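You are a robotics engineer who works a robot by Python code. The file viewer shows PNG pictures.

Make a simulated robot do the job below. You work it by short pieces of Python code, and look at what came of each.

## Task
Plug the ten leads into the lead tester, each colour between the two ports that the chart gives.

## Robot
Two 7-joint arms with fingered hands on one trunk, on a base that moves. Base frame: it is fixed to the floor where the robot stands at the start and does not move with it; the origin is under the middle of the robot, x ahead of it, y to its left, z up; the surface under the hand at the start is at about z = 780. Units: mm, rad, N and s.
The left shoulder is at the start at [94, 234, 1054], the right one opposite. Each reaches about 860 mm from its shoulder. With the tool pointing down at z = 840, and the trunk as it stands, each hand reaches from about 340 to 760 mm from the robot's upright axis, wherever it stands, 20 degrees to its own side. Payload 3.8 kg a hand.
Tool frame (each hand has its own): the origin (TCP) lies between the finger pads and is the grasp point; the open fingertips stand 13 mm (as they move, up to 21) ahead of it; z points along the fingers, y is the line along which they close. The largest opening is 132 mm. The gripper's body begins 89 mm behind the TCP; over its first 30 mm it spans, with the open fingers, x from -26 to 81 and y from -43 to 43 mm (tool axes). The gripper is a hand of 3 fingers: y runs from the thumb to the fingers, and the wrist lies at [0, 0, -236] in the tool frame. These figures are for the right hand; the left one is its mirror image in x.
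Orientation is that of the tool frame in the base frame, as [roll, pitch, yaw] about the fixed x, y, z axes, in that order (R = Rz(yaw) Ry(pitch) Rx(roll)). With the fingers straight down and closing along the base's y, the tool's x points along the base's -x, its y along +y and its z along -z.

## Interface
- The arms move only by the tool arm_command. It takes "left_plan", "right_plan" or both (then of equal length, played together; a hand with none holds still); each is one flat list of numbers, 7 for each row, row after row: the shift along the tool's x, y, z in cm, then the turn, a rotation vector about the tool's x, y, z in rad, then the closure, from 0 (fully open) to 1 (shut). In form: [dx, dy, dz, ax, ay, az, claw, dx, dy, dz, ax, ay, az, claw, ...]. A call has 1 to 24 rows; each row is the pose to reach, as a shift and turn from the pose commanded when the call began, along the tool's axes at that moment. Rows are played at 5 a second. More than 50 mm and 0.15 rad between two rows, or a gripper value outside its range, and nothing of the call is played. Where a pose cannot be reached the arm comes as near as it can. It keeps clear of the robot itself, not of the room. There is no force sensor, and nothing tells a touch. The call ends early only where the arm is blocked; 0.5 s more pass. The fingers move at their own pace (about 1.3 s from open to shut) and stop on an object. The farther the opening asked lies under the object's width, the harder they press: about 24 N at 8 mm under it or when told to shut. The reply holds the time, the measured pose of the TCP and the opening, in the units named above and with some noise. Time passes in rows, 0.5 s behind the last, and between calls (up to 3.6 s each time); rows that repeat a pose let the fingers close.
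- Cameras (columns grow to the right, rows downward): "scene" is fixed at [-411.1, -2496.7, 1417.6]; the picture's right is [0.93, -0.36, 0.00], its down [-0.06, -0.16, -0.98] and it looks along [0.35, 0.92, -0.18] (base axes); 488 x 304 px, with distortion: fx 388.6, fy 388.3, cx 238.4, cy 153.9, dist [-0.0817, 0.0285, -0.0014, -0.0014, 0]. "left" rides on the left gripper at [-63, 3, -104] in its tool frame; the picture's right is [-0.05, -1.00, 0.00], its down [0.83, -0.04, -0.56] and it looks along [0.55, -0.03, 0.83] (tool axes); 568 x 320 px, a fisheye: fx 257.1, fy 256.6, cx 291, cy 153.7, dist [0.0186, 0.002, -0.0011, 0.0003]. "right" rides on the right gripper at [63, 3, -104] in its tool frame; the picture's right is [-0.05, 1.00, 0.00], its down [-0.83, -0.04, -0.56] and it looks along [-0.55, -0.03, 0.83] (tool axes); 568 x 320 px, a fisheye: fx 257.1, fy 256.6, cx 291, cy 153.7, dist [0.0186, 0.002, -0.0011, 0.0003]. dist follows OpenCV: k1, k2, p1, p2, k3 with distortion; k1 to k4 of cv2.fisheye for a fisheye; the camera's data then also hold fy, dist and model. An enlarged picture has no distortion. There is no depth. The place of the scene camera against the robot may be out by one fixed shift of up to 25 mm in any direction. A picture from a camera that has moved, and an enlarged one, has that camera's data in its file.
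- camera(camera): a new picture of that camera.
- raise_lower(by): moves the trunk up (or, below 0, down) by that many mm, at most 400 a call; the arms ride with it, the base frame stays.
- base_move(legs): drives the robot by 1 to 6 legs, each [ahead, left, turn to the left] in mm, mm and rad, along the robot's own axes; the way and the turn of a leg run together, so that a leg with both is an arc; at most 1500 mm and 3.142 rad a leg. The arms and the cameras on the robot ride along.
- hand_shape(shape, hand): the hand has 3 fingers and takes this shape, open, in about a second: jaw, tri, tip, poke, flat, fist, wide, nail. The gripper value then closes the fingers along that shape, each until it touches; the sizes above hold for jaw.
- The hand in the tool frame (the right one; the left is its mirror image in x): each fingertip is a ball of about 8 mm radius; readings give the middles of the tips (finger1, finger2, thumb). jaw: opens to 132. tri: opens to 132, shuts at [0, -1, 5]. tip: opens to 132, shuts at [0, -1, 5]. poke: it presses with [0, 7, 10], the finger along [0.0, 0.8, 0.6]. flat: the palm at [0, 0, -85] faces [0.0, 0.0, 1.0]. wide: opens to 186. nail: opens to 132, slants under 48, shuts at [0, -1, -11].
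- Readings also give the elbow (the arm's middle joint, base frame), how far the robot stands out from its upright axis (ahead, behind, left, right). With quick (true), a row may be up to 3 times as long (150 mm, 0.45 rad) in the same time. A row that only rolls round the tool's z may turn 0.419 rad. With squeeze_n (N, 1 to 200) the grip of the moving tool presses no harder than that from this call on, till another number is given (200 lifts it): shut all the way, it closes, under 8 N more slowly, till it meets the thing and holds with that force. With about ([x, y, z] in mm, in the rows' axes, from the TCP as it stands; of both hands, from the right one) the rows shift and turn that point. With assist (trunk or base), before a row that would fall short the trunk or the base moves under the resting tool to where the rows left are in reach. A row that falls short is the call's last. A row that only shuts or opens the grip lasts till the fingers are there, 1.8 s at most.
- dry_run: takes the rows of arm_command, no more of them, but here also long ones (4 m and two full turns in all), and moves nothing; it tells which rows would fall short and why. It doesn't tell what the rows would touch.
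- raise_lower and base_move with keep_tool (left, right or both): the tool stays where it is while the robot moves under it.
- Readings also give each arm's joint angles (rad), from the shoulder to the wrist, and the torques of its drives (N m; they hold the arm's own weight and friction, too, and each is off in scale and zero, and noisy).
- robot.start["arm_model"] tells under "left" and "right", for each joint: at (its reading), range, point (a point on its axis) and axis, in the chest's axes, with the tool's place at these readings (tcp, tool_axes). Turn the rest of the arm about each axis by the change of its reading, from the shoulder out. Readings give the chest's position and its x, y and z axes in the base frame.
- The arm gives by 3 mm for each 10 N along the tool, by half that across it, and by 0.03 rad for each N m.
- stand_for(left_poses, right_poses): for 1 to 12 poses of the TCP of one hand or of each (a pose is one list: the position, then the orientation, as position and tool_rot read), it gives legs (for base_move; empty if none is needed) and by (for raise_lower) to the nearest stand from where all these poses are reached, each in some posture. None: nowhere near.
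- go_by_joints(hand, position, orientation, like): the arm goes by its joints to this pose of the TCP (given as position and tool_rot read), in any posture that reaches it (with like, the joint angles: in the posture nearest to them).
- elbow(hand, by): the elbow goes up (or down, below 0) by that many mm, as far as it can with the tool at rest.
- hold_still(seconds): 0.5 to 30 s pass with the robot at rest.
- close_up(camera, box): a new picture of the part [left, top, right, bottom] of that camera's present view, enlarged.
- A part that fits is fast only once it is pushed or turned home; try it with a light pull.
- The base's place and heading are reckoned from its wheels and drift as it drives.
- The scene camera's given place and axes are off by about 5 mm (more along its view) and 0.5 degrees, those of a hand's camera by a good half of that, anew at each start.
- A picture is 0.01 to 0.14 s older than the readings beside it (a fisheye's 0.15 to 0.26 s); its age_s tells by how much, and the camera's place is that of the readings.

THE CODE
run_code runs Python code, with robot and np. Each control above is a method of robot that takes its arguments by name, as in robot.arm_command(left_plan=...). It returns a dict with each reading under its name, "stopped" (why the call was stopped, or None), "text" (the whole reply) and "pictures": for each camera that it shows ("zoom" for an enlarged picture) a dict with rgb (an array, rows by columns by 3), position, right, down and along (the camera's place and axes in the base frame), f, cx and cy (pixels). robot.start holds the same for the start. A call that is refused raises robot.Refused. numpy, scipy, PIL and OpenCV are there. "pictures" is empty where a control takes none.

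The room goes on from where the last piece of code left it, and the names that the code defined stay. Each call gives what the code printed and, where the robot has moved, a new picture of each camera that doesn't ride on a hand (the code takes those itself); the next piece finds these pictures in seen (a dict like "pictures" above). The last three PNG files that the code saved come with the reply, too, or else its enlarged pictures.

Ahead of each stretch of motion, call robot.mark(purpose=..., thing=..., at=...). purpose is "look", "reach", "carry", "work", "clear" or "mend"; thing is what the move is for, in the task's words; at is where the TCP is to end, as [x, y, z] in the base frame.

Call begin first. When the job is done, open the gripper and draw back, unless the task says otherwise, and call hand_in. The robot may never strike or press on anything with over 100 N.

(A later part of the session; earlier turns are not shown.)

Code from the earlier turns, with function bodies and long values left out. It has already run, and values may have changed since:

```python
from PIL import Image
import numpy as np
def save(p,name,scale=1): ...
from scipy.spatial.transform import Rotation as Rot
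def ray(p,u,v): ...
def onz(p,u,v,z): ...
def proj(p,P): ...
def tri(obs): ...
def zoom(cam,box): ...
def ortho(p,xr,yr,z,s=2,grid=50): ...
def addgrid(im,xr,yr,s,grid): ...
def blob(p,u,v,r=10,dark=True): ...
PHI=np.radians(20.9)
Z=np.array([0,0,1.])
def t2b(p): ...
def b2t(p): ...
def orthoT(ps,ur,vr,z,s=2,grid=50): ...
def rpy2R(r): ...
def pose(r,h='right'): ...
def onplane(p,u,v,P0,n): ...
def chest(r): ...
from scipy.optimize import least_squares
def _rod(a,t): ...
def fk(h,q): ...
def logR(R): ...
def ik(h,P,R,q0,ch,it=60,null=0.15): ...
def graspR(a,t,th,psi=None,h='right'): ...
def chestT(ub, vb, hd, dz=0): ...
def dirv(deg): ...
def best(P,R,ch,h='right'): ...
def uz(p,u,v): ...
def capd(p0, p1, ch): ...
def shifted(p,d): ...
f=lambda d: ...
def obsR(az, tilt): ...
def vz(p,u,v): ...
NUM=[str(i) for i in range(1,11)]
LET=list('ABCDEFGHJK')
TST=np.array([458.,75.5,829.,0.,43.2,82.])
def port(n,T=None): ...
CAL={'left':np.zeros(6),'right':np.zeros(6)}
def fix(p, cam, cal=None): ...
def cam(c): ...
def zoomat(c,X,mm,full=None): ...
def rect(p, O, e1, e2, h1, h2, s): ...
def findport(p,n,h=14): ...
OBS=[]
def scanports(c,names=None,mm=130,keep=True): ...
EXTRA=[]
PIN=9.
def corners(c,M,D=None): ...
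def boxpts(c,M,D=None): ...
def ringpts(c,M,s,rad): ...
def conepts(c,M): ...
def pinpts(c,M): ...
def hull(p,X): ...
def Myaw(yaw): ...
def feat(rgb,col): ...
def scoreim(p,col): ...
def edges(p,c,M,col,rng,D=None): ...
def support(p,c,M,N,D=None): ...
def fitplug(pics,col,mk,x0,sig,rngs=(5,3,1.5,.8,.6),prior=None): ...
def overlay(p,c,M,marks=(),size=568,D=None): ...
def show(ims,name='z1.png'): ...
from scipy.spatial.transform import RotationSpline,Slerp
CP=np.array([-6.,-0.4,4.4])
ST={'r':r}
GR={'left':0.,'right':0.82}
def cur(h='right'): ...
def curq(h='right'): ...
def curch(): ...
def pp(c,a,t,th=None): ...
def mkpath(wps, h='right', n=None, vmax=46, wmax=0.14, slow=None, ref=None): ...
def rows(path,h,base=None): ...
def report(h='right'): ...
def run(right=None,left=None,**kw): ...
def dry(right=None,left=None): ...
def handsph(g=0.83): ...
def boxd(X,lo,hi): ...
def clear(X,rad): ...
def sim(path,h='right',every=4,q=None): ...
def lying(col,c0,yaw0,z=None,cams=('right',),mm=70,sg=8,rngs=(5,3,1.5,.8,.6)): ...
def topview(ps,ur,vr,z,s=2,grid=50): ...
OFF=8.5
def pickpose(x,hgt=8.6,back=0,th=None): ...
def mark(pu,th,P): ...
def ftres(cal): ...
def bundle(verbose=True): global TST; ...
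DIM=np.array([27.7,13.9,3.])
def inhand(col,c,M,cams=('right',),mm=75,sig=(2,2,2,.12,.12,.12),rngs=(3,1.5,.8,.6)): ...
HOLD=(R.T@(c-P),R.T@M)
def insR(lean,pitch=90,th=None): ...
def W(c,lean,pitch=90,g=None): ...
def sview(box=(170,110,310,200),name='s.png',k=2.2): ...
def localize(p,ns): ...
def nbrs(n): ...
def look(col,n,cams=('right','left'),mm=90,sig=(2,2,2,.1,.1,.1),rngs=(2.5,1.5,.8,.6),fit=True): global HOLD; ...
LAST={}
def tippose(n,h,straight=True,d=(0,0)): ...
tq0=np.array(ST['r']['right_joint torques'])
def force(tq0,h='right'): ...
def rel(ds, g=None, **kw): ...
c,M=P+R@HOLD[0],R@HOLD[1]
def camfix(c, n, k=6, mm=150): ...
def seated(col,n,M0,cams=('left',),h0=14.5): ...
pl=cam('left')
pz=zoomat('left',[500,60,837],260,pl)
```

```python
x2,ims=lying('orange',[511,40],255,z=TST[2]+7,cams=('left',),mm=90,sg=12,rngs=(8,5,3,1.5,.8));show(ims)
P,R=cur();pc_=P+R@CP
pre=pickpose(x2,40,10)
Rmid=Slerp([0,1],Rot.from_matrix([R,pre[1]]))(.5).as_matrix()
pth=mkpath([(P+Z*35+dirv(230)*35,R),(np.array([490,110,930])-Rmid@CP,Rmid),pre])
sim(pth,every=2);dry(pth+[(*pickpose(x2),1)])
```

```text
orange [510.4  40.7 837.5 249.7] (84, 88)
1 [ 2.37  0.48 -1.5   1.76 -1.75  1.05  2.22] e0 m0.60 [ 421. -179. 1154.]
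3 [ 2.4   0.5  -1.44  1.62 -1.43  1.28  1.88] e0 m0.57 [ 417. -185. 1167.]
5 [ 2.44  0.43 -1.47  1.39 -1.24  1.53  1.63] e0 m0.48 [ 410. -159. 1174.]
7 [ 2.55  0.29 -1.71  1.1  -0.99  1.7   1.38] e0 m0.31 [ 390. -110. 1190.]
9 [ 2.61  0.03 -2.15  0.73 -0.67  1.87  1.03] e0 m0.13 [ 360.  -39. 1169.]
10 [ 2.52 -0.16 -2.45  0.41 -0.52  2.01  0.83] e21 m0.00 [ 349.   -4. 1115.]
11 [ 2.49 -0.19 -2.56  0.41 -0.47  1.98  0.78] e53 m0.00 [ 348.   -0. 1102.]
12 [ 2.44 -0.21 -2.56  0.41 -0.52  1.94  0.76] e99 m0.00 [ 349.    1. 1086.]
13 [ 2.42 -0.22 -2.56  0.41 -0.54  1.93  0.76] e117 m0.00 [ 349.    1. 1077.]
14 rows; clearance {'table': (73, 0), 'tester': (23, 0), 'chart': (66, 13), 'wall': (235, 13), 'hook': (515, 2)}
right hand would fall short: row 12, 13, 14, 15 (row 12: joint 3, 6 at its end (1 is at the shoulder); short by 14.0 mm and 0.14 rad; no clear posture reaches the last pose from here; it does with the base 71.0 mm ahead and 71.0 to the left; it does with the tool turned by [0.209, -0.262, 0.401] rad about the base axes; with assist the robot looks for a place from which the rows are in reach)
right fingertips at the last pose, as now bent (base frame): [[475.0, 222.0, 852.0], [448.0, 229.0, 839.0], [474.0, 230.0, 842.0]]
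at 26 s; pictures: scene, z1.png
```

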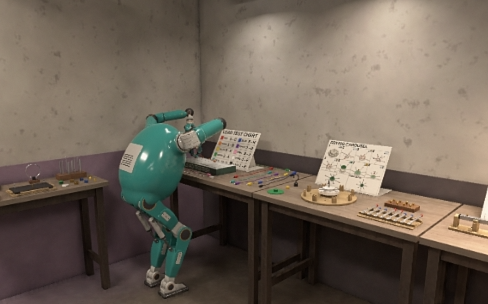

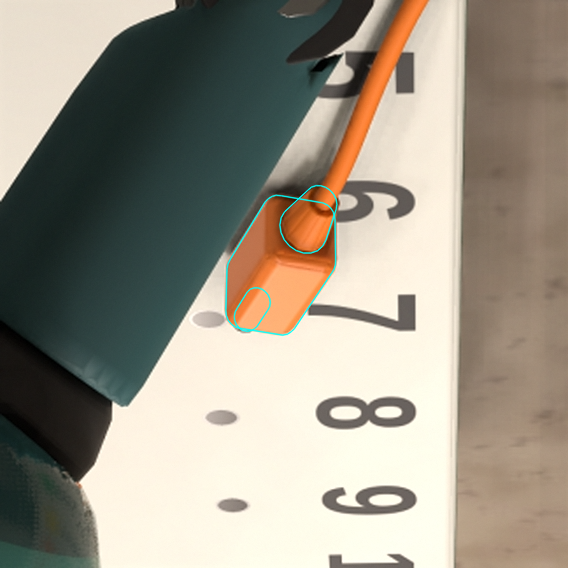

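```python
tests={'now':pickpose(x2),'nearRed':pickpose([427,-290,787,182]),'nearPur':pickpose([315,-425,787,179]),'green':pickpose([740,-400,787,290]),
'iA':W(port('A')+Z*22,245),'iB':W(port('B')+Z*22,260),'iC':W(port('C')+Z*22,240),'i5':W(port('5')+Z*22,255),'iF':W(port('F')+Z*22,260),'high':W([450,-70,1130],235,86),'tr':pickpose([470,-30,837,260])}
seeds=[np.array([2.1,.8,-1.6,1.6,-1.4,1.6,1.2]),np.array([2.4,0.1,-2.1,1.6,-1.2,1.7,1.0])]
print(list(tests))
for st in [(90,70,0),(40,40,20),(70,40,15),(60,60,20),(60,20,25),(90,30,12)]:
    ch=chestT(st[0],st[1],np.radians(st[2]));o=[]
    for k,(P_,R_) in tests.items():
        b=best(P_,R_,ch);o.append('%.2f/%3.0f'%(b[0][2],min(capd(b[0][3][3],b[0][3][5],ch),capd(b[0][3][5],P_,ch))) if b else '  --    ')
    q,e,m,pts=ik('left',*cur('left'),curq('left'),ch,null=0.0)
    print(st,' '.join(o),'left',np.round(pts[3]),round(m,2),round(e))
pl=cam('left');Image.fromarray(topview([pl,zoomat('left',[500,560,0],900,pl)],(0,950),(200,900),0,1,100)).save('z1.png')
```

```text
['now', 'nearRed', 'nearPur', 'green', 'iA', 'iB', 'iC', 'i5', 'iF', 'high', 'tr']
(90, 70, 0) 0.09/200 0.22/347 0.17/385 0.51/388 0.36/108 0.27/135 0.10/ 89 0.20/218   --     0.33/236 0.26/228 left [ 322.  587. 1131.] 0.37 0
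(40, 40, 20) 0.12/291 0.22/356 0.39/373 0.50/411 0.26/166 0.17/189 0.01/142 0.12/263   --     0.29/275 0.24/279 left [ 272.  518. 1116.] 0.28 0
(70, 40, 15) 0.12/265 0.24/335 0.36/360 0.46/409 0.29/136 0.18/158 0.02/110 0.10/233   --     0.26/247 0.26/250 left [ 289.  546. 1118.] 0.3 0
(60, 60, 20) 0.16/298 0.22/352 0.44/378 0.51/413 0.17/140 0.08/167   --     0.04/246   --     0.29/263 0.26/260 left [ 287.  543. 1117.] 0.29 0
(60, 20, 25) 0.15/299 0.28/325 0.38/341 0.44/413 0.22/153 0.12/172   --     0.02/240   --     0.24/252 0.26/257 left [ 264.  504. 1117.] 0.28 0
(90, 30, 12) 0.12/243 0.27/315 0.34/343 0.42/405 0.34/120 0.22/140 0.06/ 90 0.09/211   --     0.24/224 0.27/230 left [ 293.  552. 1121.] 0.32 0
at 26 s; pictures: z1.png
```

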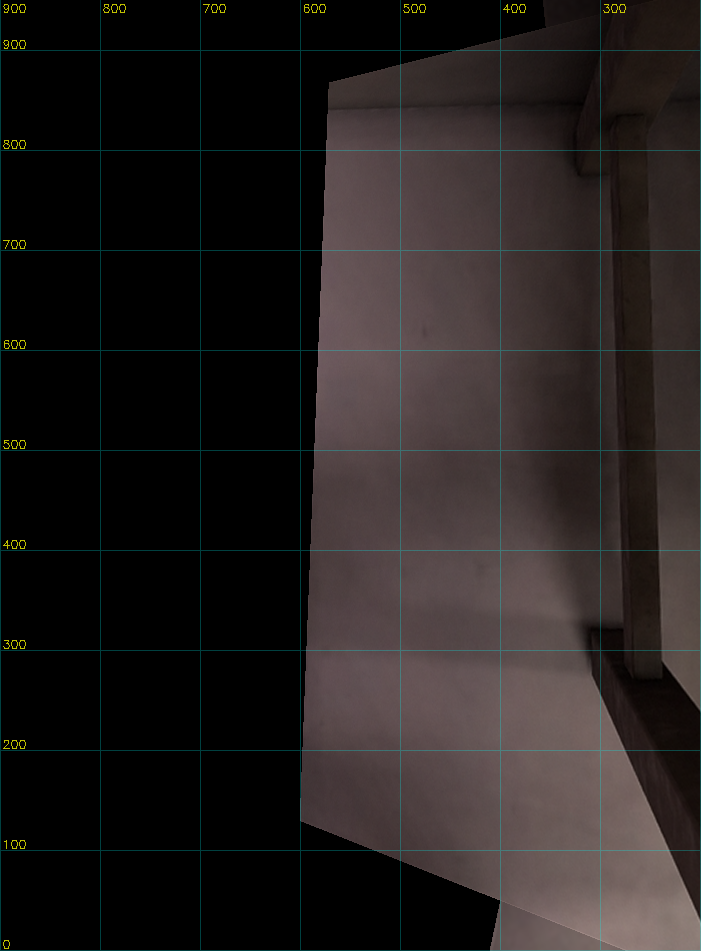

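```python
def pickpose(x,hgt=8.6,back=0,th=None,dyaw=0):
    a=dirv(x[3]);return pp(np.array([x[0],x[1],x[2]-7+hgt])-a*(OFF+back),dirv(x[3]+dyaw),Z,th)
ch=curch()
for th in(33,38,43,48):
    o=[]
    for dy in(0,8,14,20):
        b=best(*pickpose(x2,th=np.radians(th),dyaw=dy),ch);o.append('%.2f q4=%.1f'%(b[0][2],b[0][0][3]) if b else ' -- ')
    print(th,o)
for st in [(60,10,0),(60,40,0),(25,10,10),(25,10,15),(45,20,8),(24,70,0),(24,50,8)]:
    ch=chestT(st[0],st[1],np.radians(st[2]));o=[]
    for k,(P_,R_) in tests.items():
        b=best(P_,R_,ch);o.append('%.2f/%3.0f'%(b[0][2],min(capd(b[0][3][3],b[0][3][5],ch),capd(b[0][3][5],P_,ch))) if b else '  --    ')
    b=best(*pickpose(x2,th=np.radians(38),dyaw=8),ch)
    print(st,' '.join(o),b[0][2].round(2) if b else None)
```

```text
33 [' -- ', ' -- ', ' -- ', ' -- ']
38 [' -- ', ' -- ', ' -- ', '0.05 q4=0.6']
43 [' -- ', ' -- ', '0.07 q4=0.6', '0.14 q4=0.7']
48 ['0.02 q4=0.4', '0.12 q4=0.6', '0.17 q4=0.8', '0.22 q4=0.9']
(60, 10, 0)   --     0.23/331 0.21/350 0.48/369 0.63/158 0.53/174 0.34/124 0.41/239 0.11/173 0.42/245 0.18/205 0.0
(60, 40, 0)   --     0.21/349 0.19/375 0.52/375 0.53/147 0.44/169 0.25/120 0.35/243 0.07/179 0.41/253 0.21/224 0.1
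(25, 10, 10)   --     0.21/356 0.20/365 0.50/390 0.55/190 0.46/209 0.27/159 0.36/274 0.08/209 0.40/280 0.18/258 0.07
(25, 10, 15)   --     0.22/353 0.23/362 0.49/401 0.47/190 0.37/209 0.20/159 0.27/274 0.01/209 0.35/281 0.20/281 0.12
(45, 20, 8)   --     0.23/346 0.20/362 0.49/391 0.51/167 0.41/187 0.23/137 0.30/255 0.03/190 0.37/263 0.21/252 0.11
(24, 70, 0)   --     0.13/386 0.15/413 0.64/368 0.51/175 0.45/203 0.26/157 0.44/284 0.15/222 0.47/297 0.20/244 0.09
(24, 50, 8)   --     0.18/380 0.17/398 0.57/390 0.45/179 0.38/204 0.19/157 0.33/280 0.06/217 0.42/291 0.21/270 0.13
at 26 s; pictures: none, as the robot has not moved
```

```python
def release(lag,wps,g=0.8,**kw):
    P,R=cur();P1=P-Z*lag;GR['right']=g
    return run([(P1,R,1.),(P1,R,g)]+mkpath(wps,**kw))
P,R=cur();Rmid=Slerp([0,1],Rot.from_matrix([R,pre[1]]))(.45).as_matrix()
e=(np.array([470,90,935])-Rmid@CP,Rmid)
mark('clear','orange lead',e[0])
release(2.4,[(P+Z*25+dirv(230)*35,R),e])
def basenow(): x,y,h=ST['r']['robot x, y, heading'];return np.r_[b2t([x,y,0])[:2],np.degrees(h-PHI)]
def gobase(u,v,hd,keep=None):
    b=basenow();dh=np.radians(hd-b[2]);d=Rot.from_euler('z',-np.radians(b[2])-dh/2).apply([u-b[0],v-b[1],0])
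    kw={'keep_tool':keep} if keep else {}
    ST['r']=robot.base_move(legs=[[float(d[0]),float(d[1]),float(dh)]],**kw);print('base',np.round(basenow(),1));report('right');report('left')
mark('reach','orange lead',pre[0]);gobase(45,32,9,'left')
OLD=list(OBS)
def relocate(names=None,cams=('left','right')):
    global TST
    OBS.clear()
    for k in cams: scanports(k,names)
    def f(x): return np.concatenate([np.cross(ray(q,*uv),port(n,np.r_[x,42,80])-q['position'])/.3 for c,p,n,uv in OBS for q in[fix(p,c)]]+[[(x[2]-830.3)/.2]])
    s=least_squares(f,TST[:4],loss='soft_l1',x_scale=[1,1,1,.003]);print('tester moved',np.round(s.x-TST[:4],3),len(OBS),'rms',np.round(np.sqrt(np.mean(s.fun**2))*.3,2));TST=np.r_[s.x,42,80]
relocate()
pl=cam('left');save(pl,'l.png',2)
```

```text
right t 29.2 pinch [470.1  91.2 935.6] w 26.1 q [ 2.49  0.48 -1.54  1.43 -1.13  1.61  1.59] el [ 403. -173. 1192.] stopped None
base [43.4 34.3  8.7]
right t 31.2 pinch [472.5 180.5 934.8] w 26.1 q [ 2.49  0.48 -1.54  1.43 -1.13  1.61  1.59] el [ 453.  -87. 1193.] stopped None
left t 31.2 pinch [525.7 358.  938.2] w 131.9 q [ 1.99  1.34 -1.13  1.7  -1.3   1.72  0.63] el [ 285.  536. 1118.] stopped None
tester moved [-0.698  0.341  2.512  0.002] 22 rms 0.59
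at 31 s; pictures: scene, l.png
```

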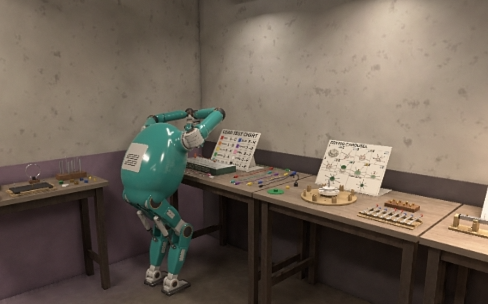

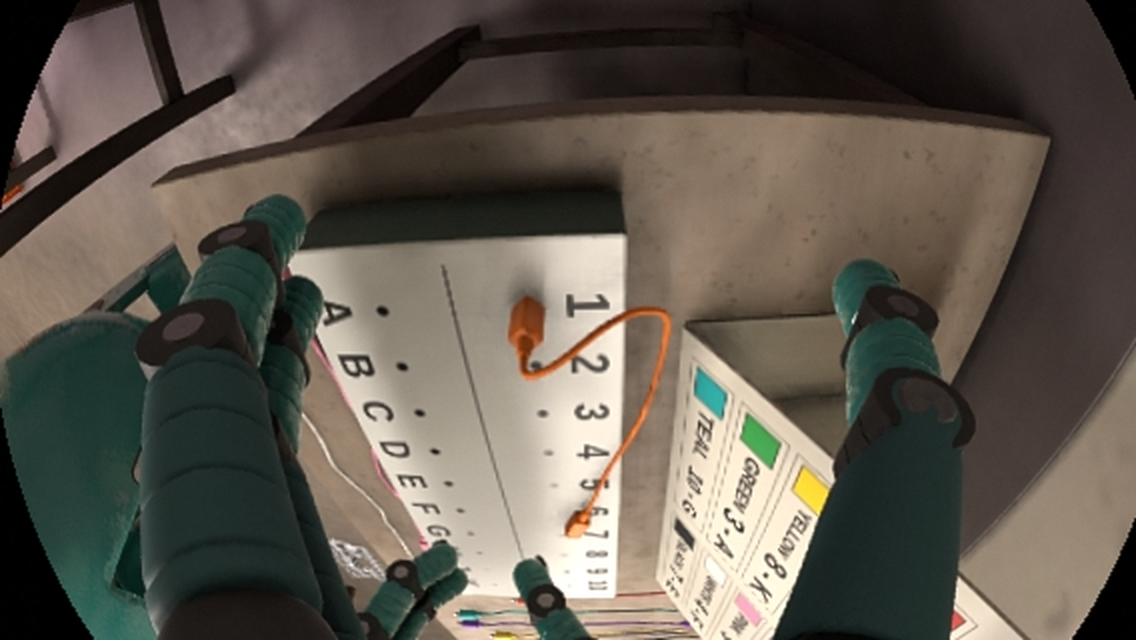

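```python
TST[2]=830.4;OBS.clear()
print(scanports('left'));print(scanports('right'))
for k in('left','right'):
    ob=[o for o in OBS if o[0]==k]
    f=lambda x:np.concatenate([np.cross(ray(q,*uv),port(n,np.r_[x,42,80])-q['position'])/.3 for c,p,n,uv in ob for q in[fix(p,c)]])
    s=least_squares(f,TST[:4],x_scale=[1,1,1,.003]);print(k,np.round(s.x,3),np.sqrt(np.mean(s.fun**2))*.3)
print(ST['r']['chest position'],ST['r']['chest axes'])
```

```text
{'3': array([-0.54, -3.15]), '4': array([-0.44, -3.84]), '8': array([-0.29, -6.08]), '9': array([-0.39, -6.55]), '10': array([-0.41, -7.05]), 'A': array([-1.62, -2.15]), 'B': array([-1.6 , -2.73]), 'C': array([-1.59, -3.33]), 'D': array([-1.64, -3.9 ]), 'E': array([-1.65, -4.54]), 'F': array([-1.68, -5.14]), 'G': array([-1.74, -5.69]), 'H': array([-1.79, -6.38]), 'J': array([-1.69, -6.79]), 'K': array([-1.63, -7.33])}
{'2': array([0.38, 0.06]), '3': array([0.36, 0.08]), '4': array([0.33, 0.21]), '5': array([0.3 , 0.25]), 'C': array([0.52, 0.14]), 'D': array([0.47, 0.22]), 'E': array([0.43, 0.32])}
left [454.94   70.118 833.252  -0.   ] 0.05594608624889311
right [455.301  70.197 830.001  -0.001] 0.012312450323446364
[68.0, 69.4, 1049.2] [[0.761, 0.4309, -0.485], [-0.4926, 0.8703, 0.0003], [0.4222, 0.2386, 0.8745]]
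at 31 s; pictures: 237_zoom.png, 238_zoom.png, 239_zoom.png
```

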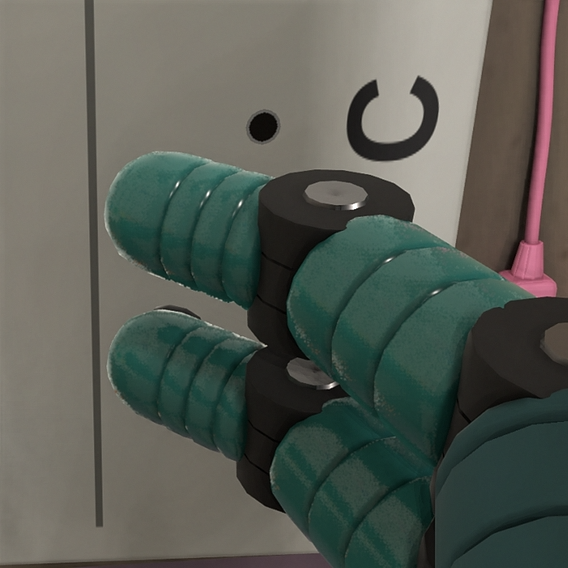

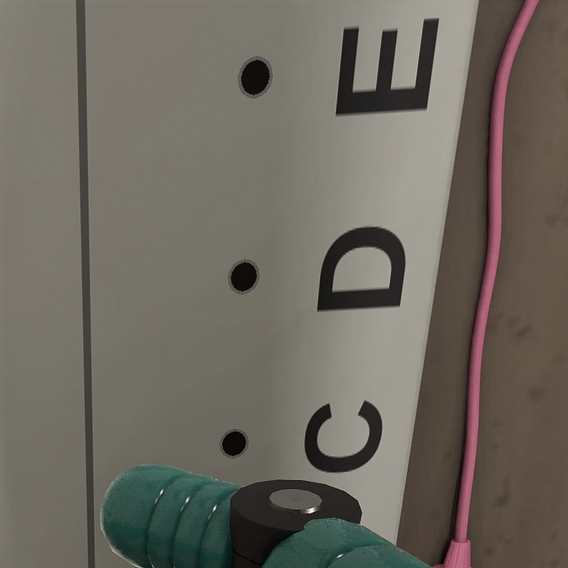

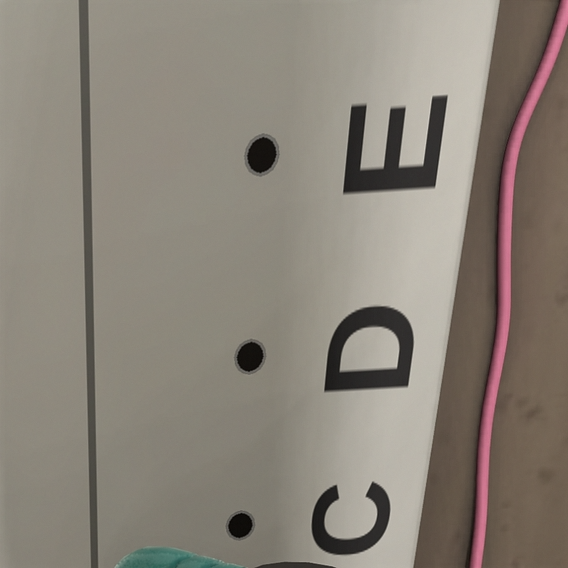

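```python
TST[:4]=[455.3,70.2,830.1,-0.001]
x2[2]=837.1;TH2=np.radians(36)
pre=pickpose(x2,36,10,TH2,7);pth=mkpath([(*pre,.83)],slow=8);sim(pth,every=3);dry(pth+[(*pickpose(x2,8.5,0,TH2,7),.83)])
```

```text
2 [ 2.57  0.35 -1.86  1.24 -0.9   1.71  1.32] e0 m0.29 [ 431.  -51. 1199.]
5 [ 2.56  0.13 -2.25  1.   -0.73  1.87  0.99] e0 m0.13 [ 412.    5. 1165.]
7 [ 2.5   0.06 -2.36  0.91 -0.73  1.96  0.89] e0 m0.05 [ 411.   19. 1137.]
8 rows; clearance {'table': (77, 7), 'tester': (27, 7), 'chart': (63, 7), 'wall': (252, 7), 'hook': (576, 0)}
every row is in reach
right fingertips at the last pose, as now bent (base frame): [[452.0, 212.0, 859.0], [441.0, 224.0, 841.0], [485.0, 234.0, 837.0]]
at 31 s; pictures: scene
```

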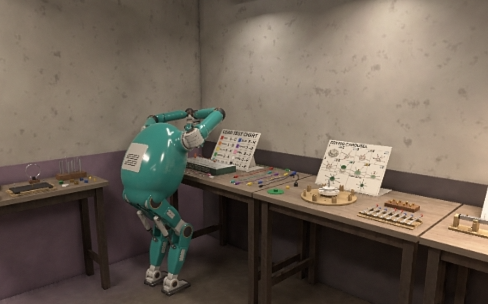

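```python
mark('reach','orange lead',pickpose(x2,8.5,0,TH2,7)[0]);run(pth)
x2,ims=lying('orange',x2,x2[3],z=837.1,mm=75);show(ims+[overlay(zoomat('left',[500,150,880],300),None,None)])
```

```text
right t 33.3 pinch [518.1  58.8 865.5] w 24.1 q [ 2.46  0.12 -2.22  0.93 -0.85  2.01  0.96] el [ 424.    8. 1131.] stopped None
orange [511.5  40.2 837.1 249.9] (53, 88)
at 33 s; pictures: scene, z1.png
```

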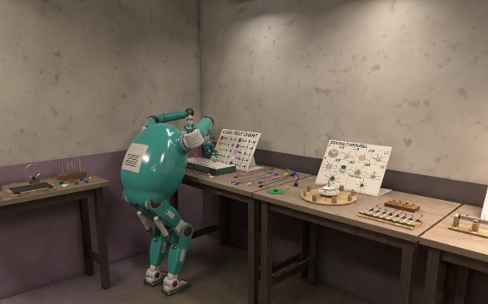

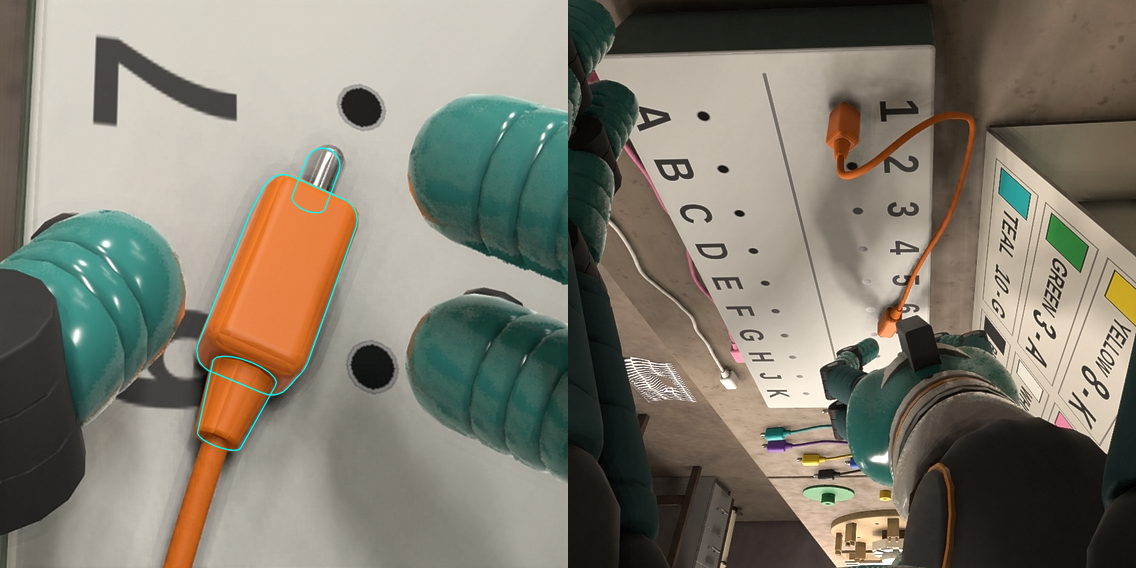

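```python
def grab(col,x,th=None,dyaw=0,hgt=8.9):
    global HOLD
    P1,R1=pickpose(x,hgt,0,th,dyaw);mark('reach',col+' lead',P1)
    pth=mkpath([(P1+Z*1.5,R1,.85)],vmax=14,slow=3)+[(P1,R1,.9),(P1,R1,1.),(P1,R1,1.)]
    ok=run(pth);print(ST['r']['right_fingertips']);P,R=cur()
    c,M,ps=inhand(col,x[:3],Myaw(x[3]),sig=(1,2,.5,.05,.03,.1));HOLD=(R.T@(c-P),R.T@M)
    print('pinch in plug frame',np.round(M.T@(P+R@CP-c),1));return [overlay(ps[0],c,M)]
ims=grab('orange',x2,TH2,7);show(ims)
def Wt(n,h,lean,d=(0,0)):  # pin tip h over port n, plug upright, hand leaning to 'lean'
    t=dirv(lean);M=np.stack([-Z,np.cross(t,-Z),t],1);R=M@HOLD[1].T
    return port(n)+[d[0],d[1],h]-R@(HOLD[0]+HOLD[1][:,0]*(DIM[0]/2+PIN)),R
pth=mkpath([W([500,70,900],256,25),W([450,170,935],256,72),Wt('B',25,250),Wt('B',9,250)],slow=4)
sim(pth,every=3);dry(pth)
```

```text
right t 35.3 pinch [514.4  49.4 839.7] w 7.5 q [ 2.43  0.13 -2.22  0.98 -0.86  1.95  0.99] el [ 432.    2. 1119.] stopped None
[[11.5, 2.6, 3.6], [-11.7, 13.0, 4.8], [-0.1, -12.0, 2.9]]
orange shift(a,side,top) [ 0.1 -0.6 -0. ] rot deg [-1.3 -0.  -0.1] (27, 39)
pinch in plug frame [-9.7 -0.   2.6]
2 [ 2.62  0.4  -2.06  1.32 -0.83  1.72  1.12] e0 m0.29 [ 432.  -65. 1210.]
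5 [ 2.55  0.66 -1.71  1.6  -1.    1.52  1.35] e0 m0.42 [ 453. -145. 1212.]
8 [ 2.45  0.79 -1.49  1.88 -1.24  1.24  1.6 ] e0 m0.52 [ 464. -191. 1194.]
11 [ 2.37  0.74 -1.5   2.23 -1.92  1.06  2.25] e0 m0.29 [ 475. -178. 1168.]
14 [ 2.19  0.68 -1.44  2.26 -2.12  1.18  2.31] e0 m0.25 [ 489. -171. 1110.]
15 rows; clearance {'table': (65, 0), 'tester': (15, 0), 'chart': (70, 0), 'wall': (259, 0), 'hook': (497, 14)}
every row is in reach
right fingertips at the last pose, as now bent (base frame): [[320.0, 332.0, 866.0], [295.0, 347.0, 869.0], [320.0, 343.0, 874.0]]
at 35 s; pictures: scene, z1.png
```

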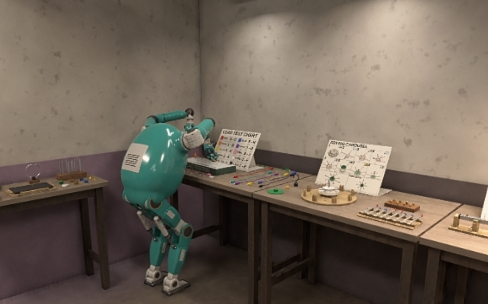

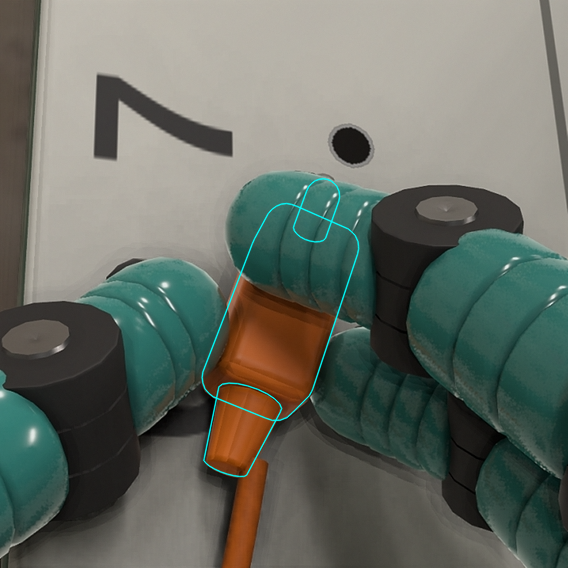

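```python
P,R=cur();c,M=P+R@HOLD[0],R@HOLD[1]
show([overlay(zoomat(k,c-M[:,0]*10,90),None,None) for k in('right','left')]);r_=robot.camera(camera='right');print(r_.keys(),r_['pictures']['right']['age_s'])
```

```text
dict_keys(['stopped', 'text', 'taken', 'pictures']) 0.227
at 35 s; pictures: z1.png
```

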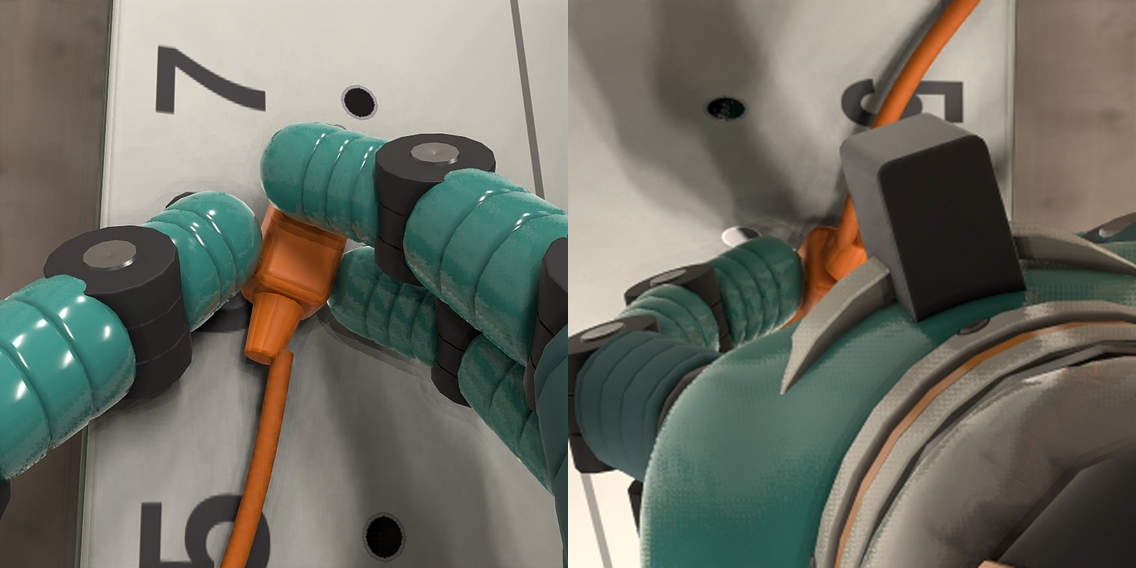

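```python
mark('carry','orange lead',Wt('B',0,250)[0])
run(mkpath([W([508,58,885],256,15)],vmax=25));print(ST['r']['right_fingertips'])
P,R=cur();c,M,ps=inhand('orange',P+R@HOLD[0],R@HOLD[1],('right','left'),mm=80,sig=(2,2,2,.1,.2,.2),rngs=(5,3,1.5,.8));show([overlay(p,c,M) for p in ps])
```

```text
right t 36.5 pinch [507.6  57.1 884.6] w 5.0 q [ 2.58  0.3  -2.13  1.2  -0.82  1.82  1.07] el [ 430.  -37. 1186.] stopped None
[[11.5, -1.0, 2.2], [-11.9, 14.3, 4.4], [0.4, -9.6, 2.9]]
orange shift(a,side,top) [-0.2  0.3  1.2] rot deg [ 4.4 -1.5 15. ] (54, 106)
at 37 s; pictures: scene, z1.png
```

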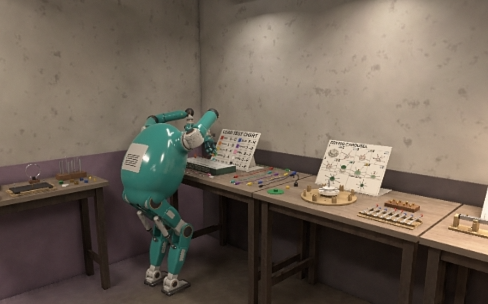

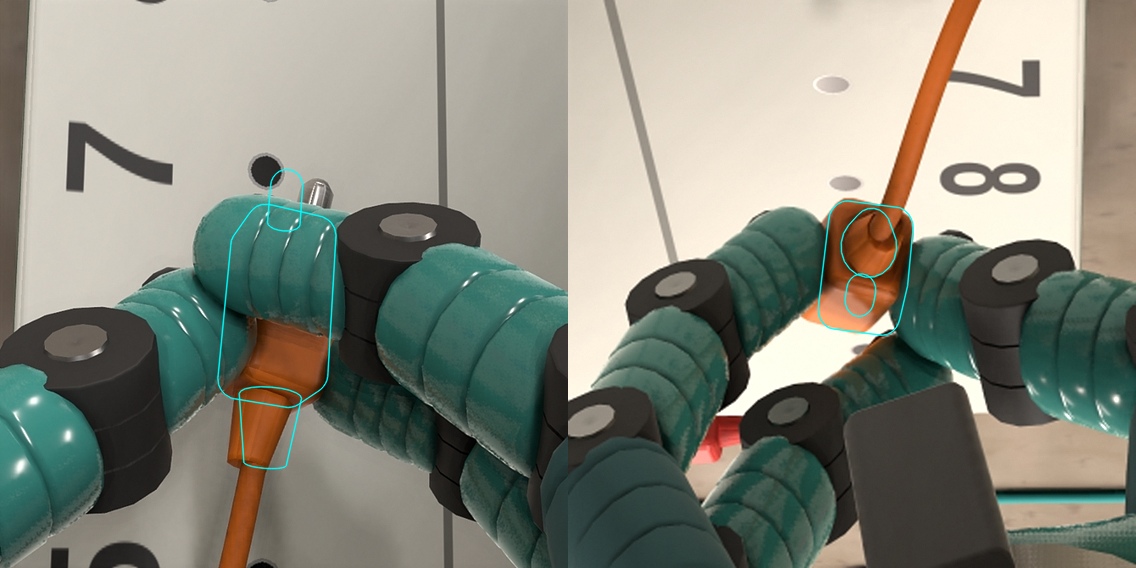

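```python
def fitpts(ps,pts,c,M,sig=(3,3,3,.1,.3,.3)):
    # pts: (picture index, s along the plug axis from its centre, u, v)
    mk=lambda x:(c+M@x[:3],M@Rot.from_rotvec(x[3:]).as_matrix())
    def f(x):
        c2,M2=mk(x);return np.concatenate([np.cross(ray(ps[i],u,v),c2+M2[:,0]*s-ps[i]['position'])/.4 for i,s,u,v in pts]+[x/np.array(sig)])
    x=least_squares(f,np.zeros(6),x_scale=sig).x;print('pts fit',np.round(x[:3],1),np.round(np.degrees(x[3:]),1));return mk(x)
STIP=DIM[0]/2+PIN-2.5;STAIL=-DIM[0]/2-10
c,M=fitpts(ps,[(0,STIP,318,193),(0,STAIL,249,459),(1,STAIL,314,229)],P+R@HOLD[0],R@HOLD[1])
HOLD=(R.T@(c-P),R.T@M);print(np.round(HOLD[1],2))
pth=mkpath([W([450,170,935],256,68),Wt('B',28,250),Wt('B',10,250)],slow=4)
sim(pth,every=0);run(pth)
def look(col,n,cams=('right','left'),mm=80,sig=(1.5,1.5,1.5,.08,.08,.08),rngs=(2.5,1.5,.8,.6),fit=True,ps=None):
    global HOLD
    P,R=cur();c,M=P+R@HOLD[0],R@HOLD[1];lo=[];q=None;x=np.zeros(6)
    if ps is None:
        ps=[]
        for k in cams: g,no,e=camfix(k,n,8 if k=='left' else 5);ps.append(g(zoomat(k,c+M[:,0]*10,mm)));lo.append((no,float(e)))
    if fit:
        mk=lambda x:(c+M@x[:3],M@Rot.from_rotvec(x[3:]).as_matrix(),DIM)
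        x,q=fitplug(ps,col,mk,np.zeros(6),np.array(sig,float),rngs);c,M,_=mk(x);HOLD=(R.T@(c-P),R.T@M)
    tip=c+M[:,0]*(DIM[0]/2+PIN)
    print(col,n,'loc',lo,'d',np.round(x[:3],1),np.round(np.degrees(x[3:]),1),q,'tip-port',np.round(tip-port(n),1),'tilt',np.round(np.degrees(M[:2,0]),1))
    LAST['ps']=ps;return [overlay(p,c,M,[(port(n),-3.35)]) for p in ps]
show(look('orange','B'));save(cam('left'),'l.png',1.5)
```

```text
pts fit [ 0.5 -1.5  1. ] [ 0.  -2.1  5.6]
[[ 0.56  0.38  0.73]
 [ 0.26 -0.92  0.28]
 [ 0.78  0.03 -0.62]]
14 rows; clearance {'table': (72, 13), 'tester': (22, 13), 'chart': (99, 0), 'wall': (274, 0), 'hook': (471, 13)}
right t 39.8 pinch [417.2 213.8 875.9] w 4.5 q [ 2.51  0.74 -1.81  2.27 -2.16  0.74  2.56] el [ 462. -176. 1206.] stopped None
orange B loc [(2, 2.2), (5, 1.9)] d [-0.4  1.6  0.5] [-0.  -0.1  0.3] (27, 99) tip-port [ 1.6 -1.6 13.4] tilt [0.2 0.1]
at 40 s; pictures: scene, z1.png, l.png
```

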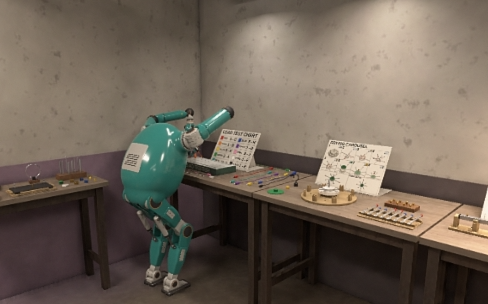

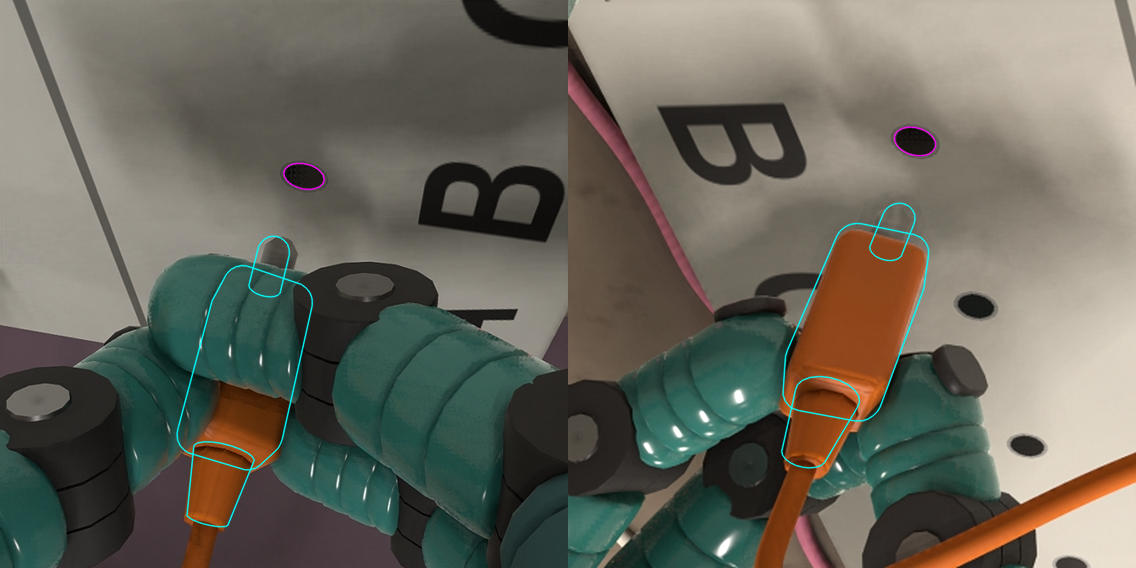

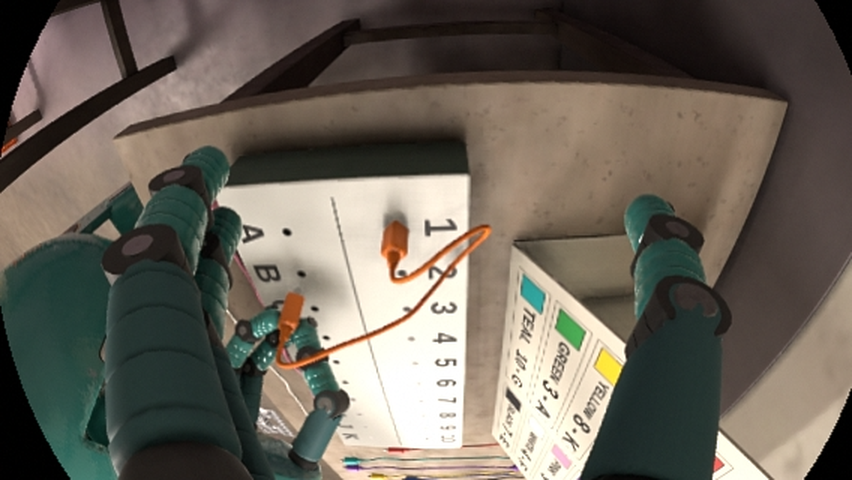

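```python
def settle(p,k=1): return p+[p[-1]]*k
P,R=cur();HOLD=(HOLD[0]-HOLD[1]@np.array([-0.4,1.6,.5])*0.5,HOLD[1])
run(settle(mkpath([tippose('B',4)],vmax=6)))
show(look('orange','B',mm=70))
```

```text
right t 40.8 pinch [416.8 213.  866.4] w 4.5 q [ 2.49  0.73 -1.81  2.26 -2.18  0.76  2.57] el [ 464. -168. 1197.] stopped None
orange B loc [(2, 3.5), (3, 2.0)] d [-0.3  0.   0.2] [ 0.6 -0.1  0. ] (39, 101) tip-port [ 0.3 -2.3  4.1] tilt [-0.2 -0.2]
at 41 s; pictures: scene, z1.png
```

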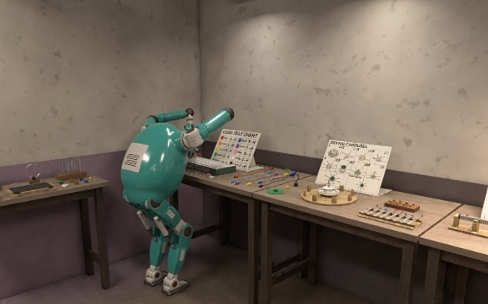

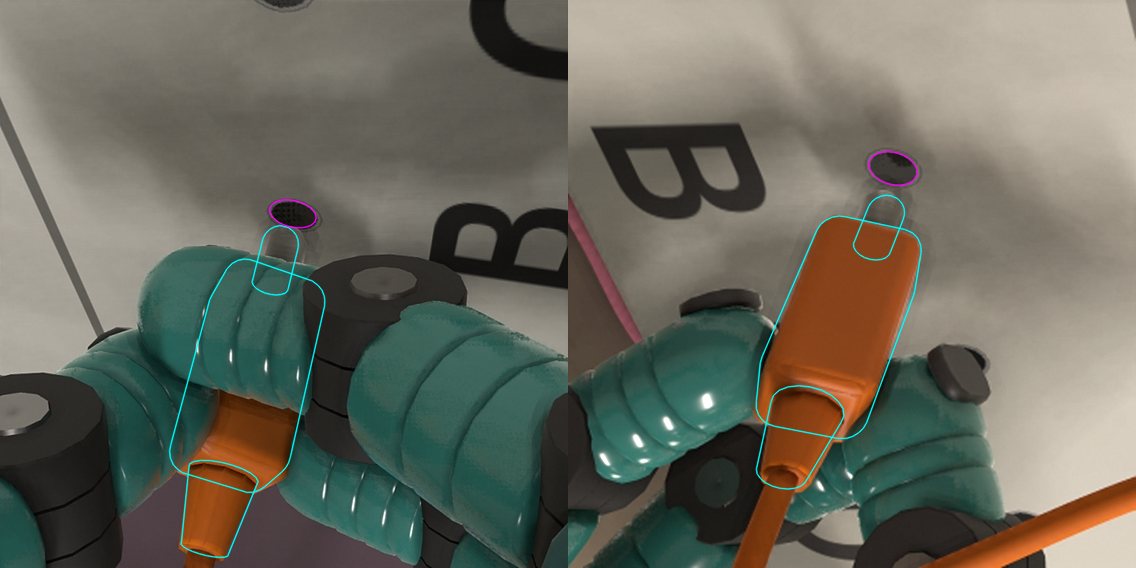

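```python
print(scanports('right',['A','B','C','1','2','3'],mm=60));print(scanports('left',mm=100))
EPO=[OLD]
def bundle2(verbose=True,sp=.3,sr=.0012):
    global TST
    E=EPO+[OBS];G=[]
    for ei,ob_ in enumerate(E):
        for k in sorted({(c,tuple(np.round(p['position']/2))) for c,p,n,uv in ob_}):
            ob=[(p,n,uv) for c,p,n,uv in ob_ if (c,tuple(np.round(p['position']/2)))==k]
            d=np.array([[(uv[0]-p['cx'])/p['f'],(uv[1]-p['cy'])/p['f'],1] for p,n,uv in ob]);d/=np.linalg.norm(d,axis=1)[:,None]
            G.append((k[0],ob[0][0],[n for p,n,uv in ob],d,ei))
    ne=len(E)
    def f(x):
        cal={'left':x[:6],'right':x[6:12]};Ts=x[13:13+3*ne].reshape(-1,3);nz=x[13+3*ne:].reshape(-1,6);o=[]
        PT=[{n:port(n,np.r_[T[:2],x[12],T[2],42,80]) for n in NUM+LET} for T in Ts]
        for k,(c,p,ns,d,ei) in enumerate(G):
            q=fix(p,c,cal[c]+nz[k]);D=d@np.stack([q['right'],q['down'],q['along']]);o.append(np.cross(D,np.array([PT[ei][n] for n in ns])-q['position']).ravel()/0.08)
        return np.concatenate(o+[x[:3]/3,x[3:6]/.005,x[6:9]/3,x[9:12]/.005,(nz/np.array([sp]*3+[sr]*3)).ravel()]+[g(cal) for g in EXTRA])
    s=least_squares(f,np.r_[CAL['left'],CAL['right'],TST[2],np.tile(TST[[0,1,3]],ne),np.zeros(6*len(G))],loss='soft_l1',f_scale=2,x_scale=np.r_[np.tile([1,1,1,.003,.003,.003],2),1,np.tile([1,1,.003],ne),np.tile([1,1,1,.003,.003,.003],len(G))])
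    x=s.x;CAL['left']=x[:6];CAL['right']=x[6:12];T=x[13:13+3*ne].reshape(-1,3);TST=np.r_[T[-1,:2],x[12],T[-1,2],42,80]
    if verbose:
        print('z',x[12],np.round(T,3),'\nL',np.round(CAL['left'],4),'\nR',np.round(CAL['right'],4))
        for g,z_ in zip(G,x[13+3*ne:].reshape(-1,6)): print(g[0],g[4],len(g[2]),np.round(b2t(g[1]['position'])),np.round(z_*[1,1,1,1000,1000,1000],1))
bundle2()
```

```text
{'B': array([1.99, 3.32]), 'C': array([2.04, 3.19]), '2': array([2.27, 3.  ]), '3': array([2.43, 2.97])}
{'4': array([-0.73,  0.9 ]), '5': array([-0.63,  0.9 ]), '7': array([-0.6 ,  0.38]), '8': array([-0.68,  0.39]), '9': array([-0.72,  0.09]), '10': array([-0.77,  0.04]), 'A': array([-0.91,  1.37]), 'B': array([-0.92,  1.26]), 'H': array([-1.15,  0.23])}
z 831.3855491206111 [[455.906  69.568  -0.001]
 [455.903  71.672   0.001]] 
L [ 1.3561 -1.0473  5.4458 -0.0017  0.0036  0.0035] 
R [ 0.4115  0.6421 -0.4963  0.0002 -0.0016 -0.0015]
left 0 20 [ 528.  423. 1041.] [-0.2 -0.  -0.6  0.6 -0.8 -0.8]
left 0 17 [ 498.  165. 1106.] [-0.1  0.3 -0.1 -0.5 -0.3  0.4]
right 0 3 [442. 155. 937.] [-0.4  0.2 -1.4  0.2 -0.6  0.9]
right 0 19 [ 419. -192. 1107.] [ 0.6  1.1  1.1 -1.3 -0.5 -0.9]
right 0 7 [ 490. -377.  940.] [-0.2 -0.5  0.4  1.3  1.3  0.8]
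left 1 15 [ 528.  422. 1043.] [ 0.1 -2.6  0.6  0.   0.6  0.9]
left 1 9 [ 528.  423. 1042.] [ 0.2  0.3  0.1 -0.2  0.6 -0.3]
right 1 4 [396.  96. 912.] [ 1.1 -0.1 -0.5 -0.3  0.8 -0.4]
right 1 7 [ 468.  127. 1053.] [-0.2  0.8  0.2 -1.8 -0.4 -0.4]
at 41 s; pictures: 308_zoom.png, 309_zoom.png, 310_zoom.png
```

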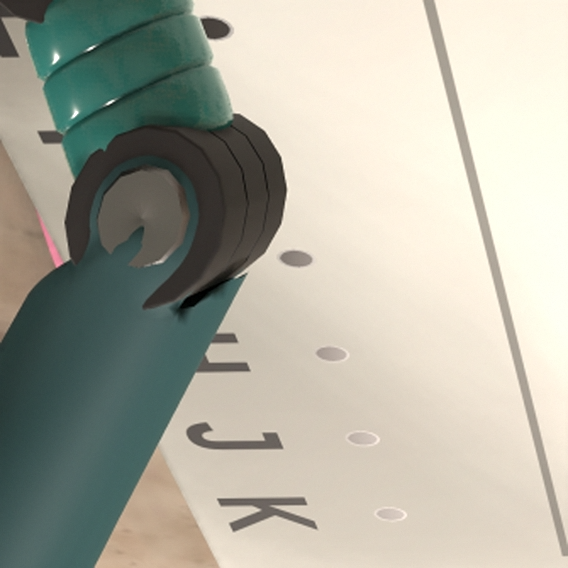

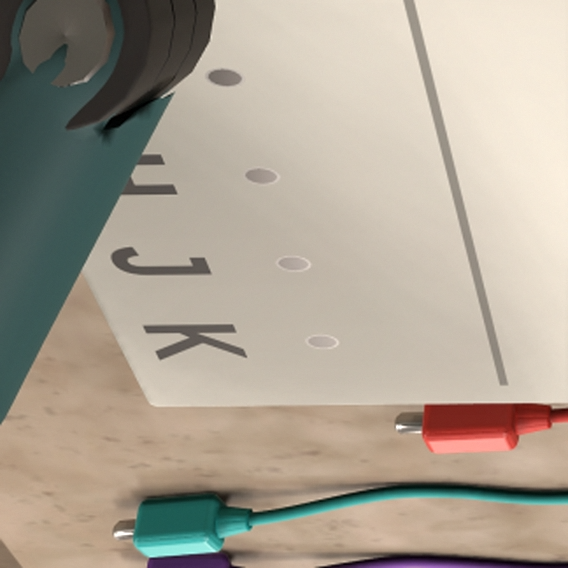

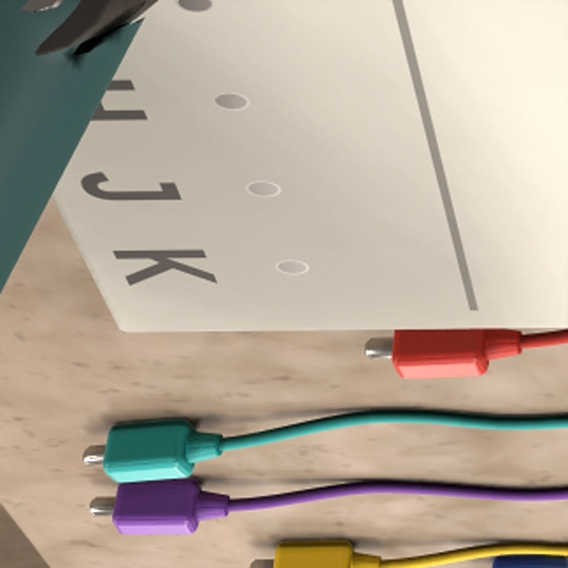

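```python
OBS[:]=OBS[-13:];bundle2()
show(look('orange','B',mm=70,sig=(2,2,2,.1,.1,.1),rngs=(3,2,1.5,1,.8,.6)))
```

```text
z 830.979289308143 [[455.874  69.614  -0.002]
 [456.544  72.434   0.   ]] 
L [ 1.5129 -1.2502  5.3691 -0.0017  0.0032  0.0036] 
R [ 0.4595  0.3046  0.0044  0.0005 -0.0015 -0.0009]
left 0 20 [ 528.  423. 1041.] [-0.2 -0.1 -0.3  0.6 -0.7 -0.4]
left 0 17 [ 498.  165. 1106.] [-0.2  0.3  0.3 -0.7 -0.4  0.7]
right 0 3 [442. 155. 937.] [-0.5  0.2 -1.6  0.2 -0.7  0.8]
right 0 19 [ 419. -192. 1107.] [ 0.6  1.1  0.8 -1.6 -0.9 -1. ]
right 0 7 [ 490. -377.  940.] [-0.2 -0.3  0.4  0.8  1.3  0.9]
left 1 9 [ 528.  423. 1042.] [ 0.5 -0.2  0.  -0.   1.4 -0. ]
right 1 4 [396.  96. 912.] [ 0.5 -0.  -0.2 -0.7  0.7 -0.7]
orange B loc [(4, 0.8), (3, 0.7)] d [ 0.1 -0.1 -0.1] [ 0.2  0.  -0. ] (38, 91) tip-port [-0.8 -4.3  3.1] tilt [-0.2 -0.2]
at 41 s; pictures: z1.png
```

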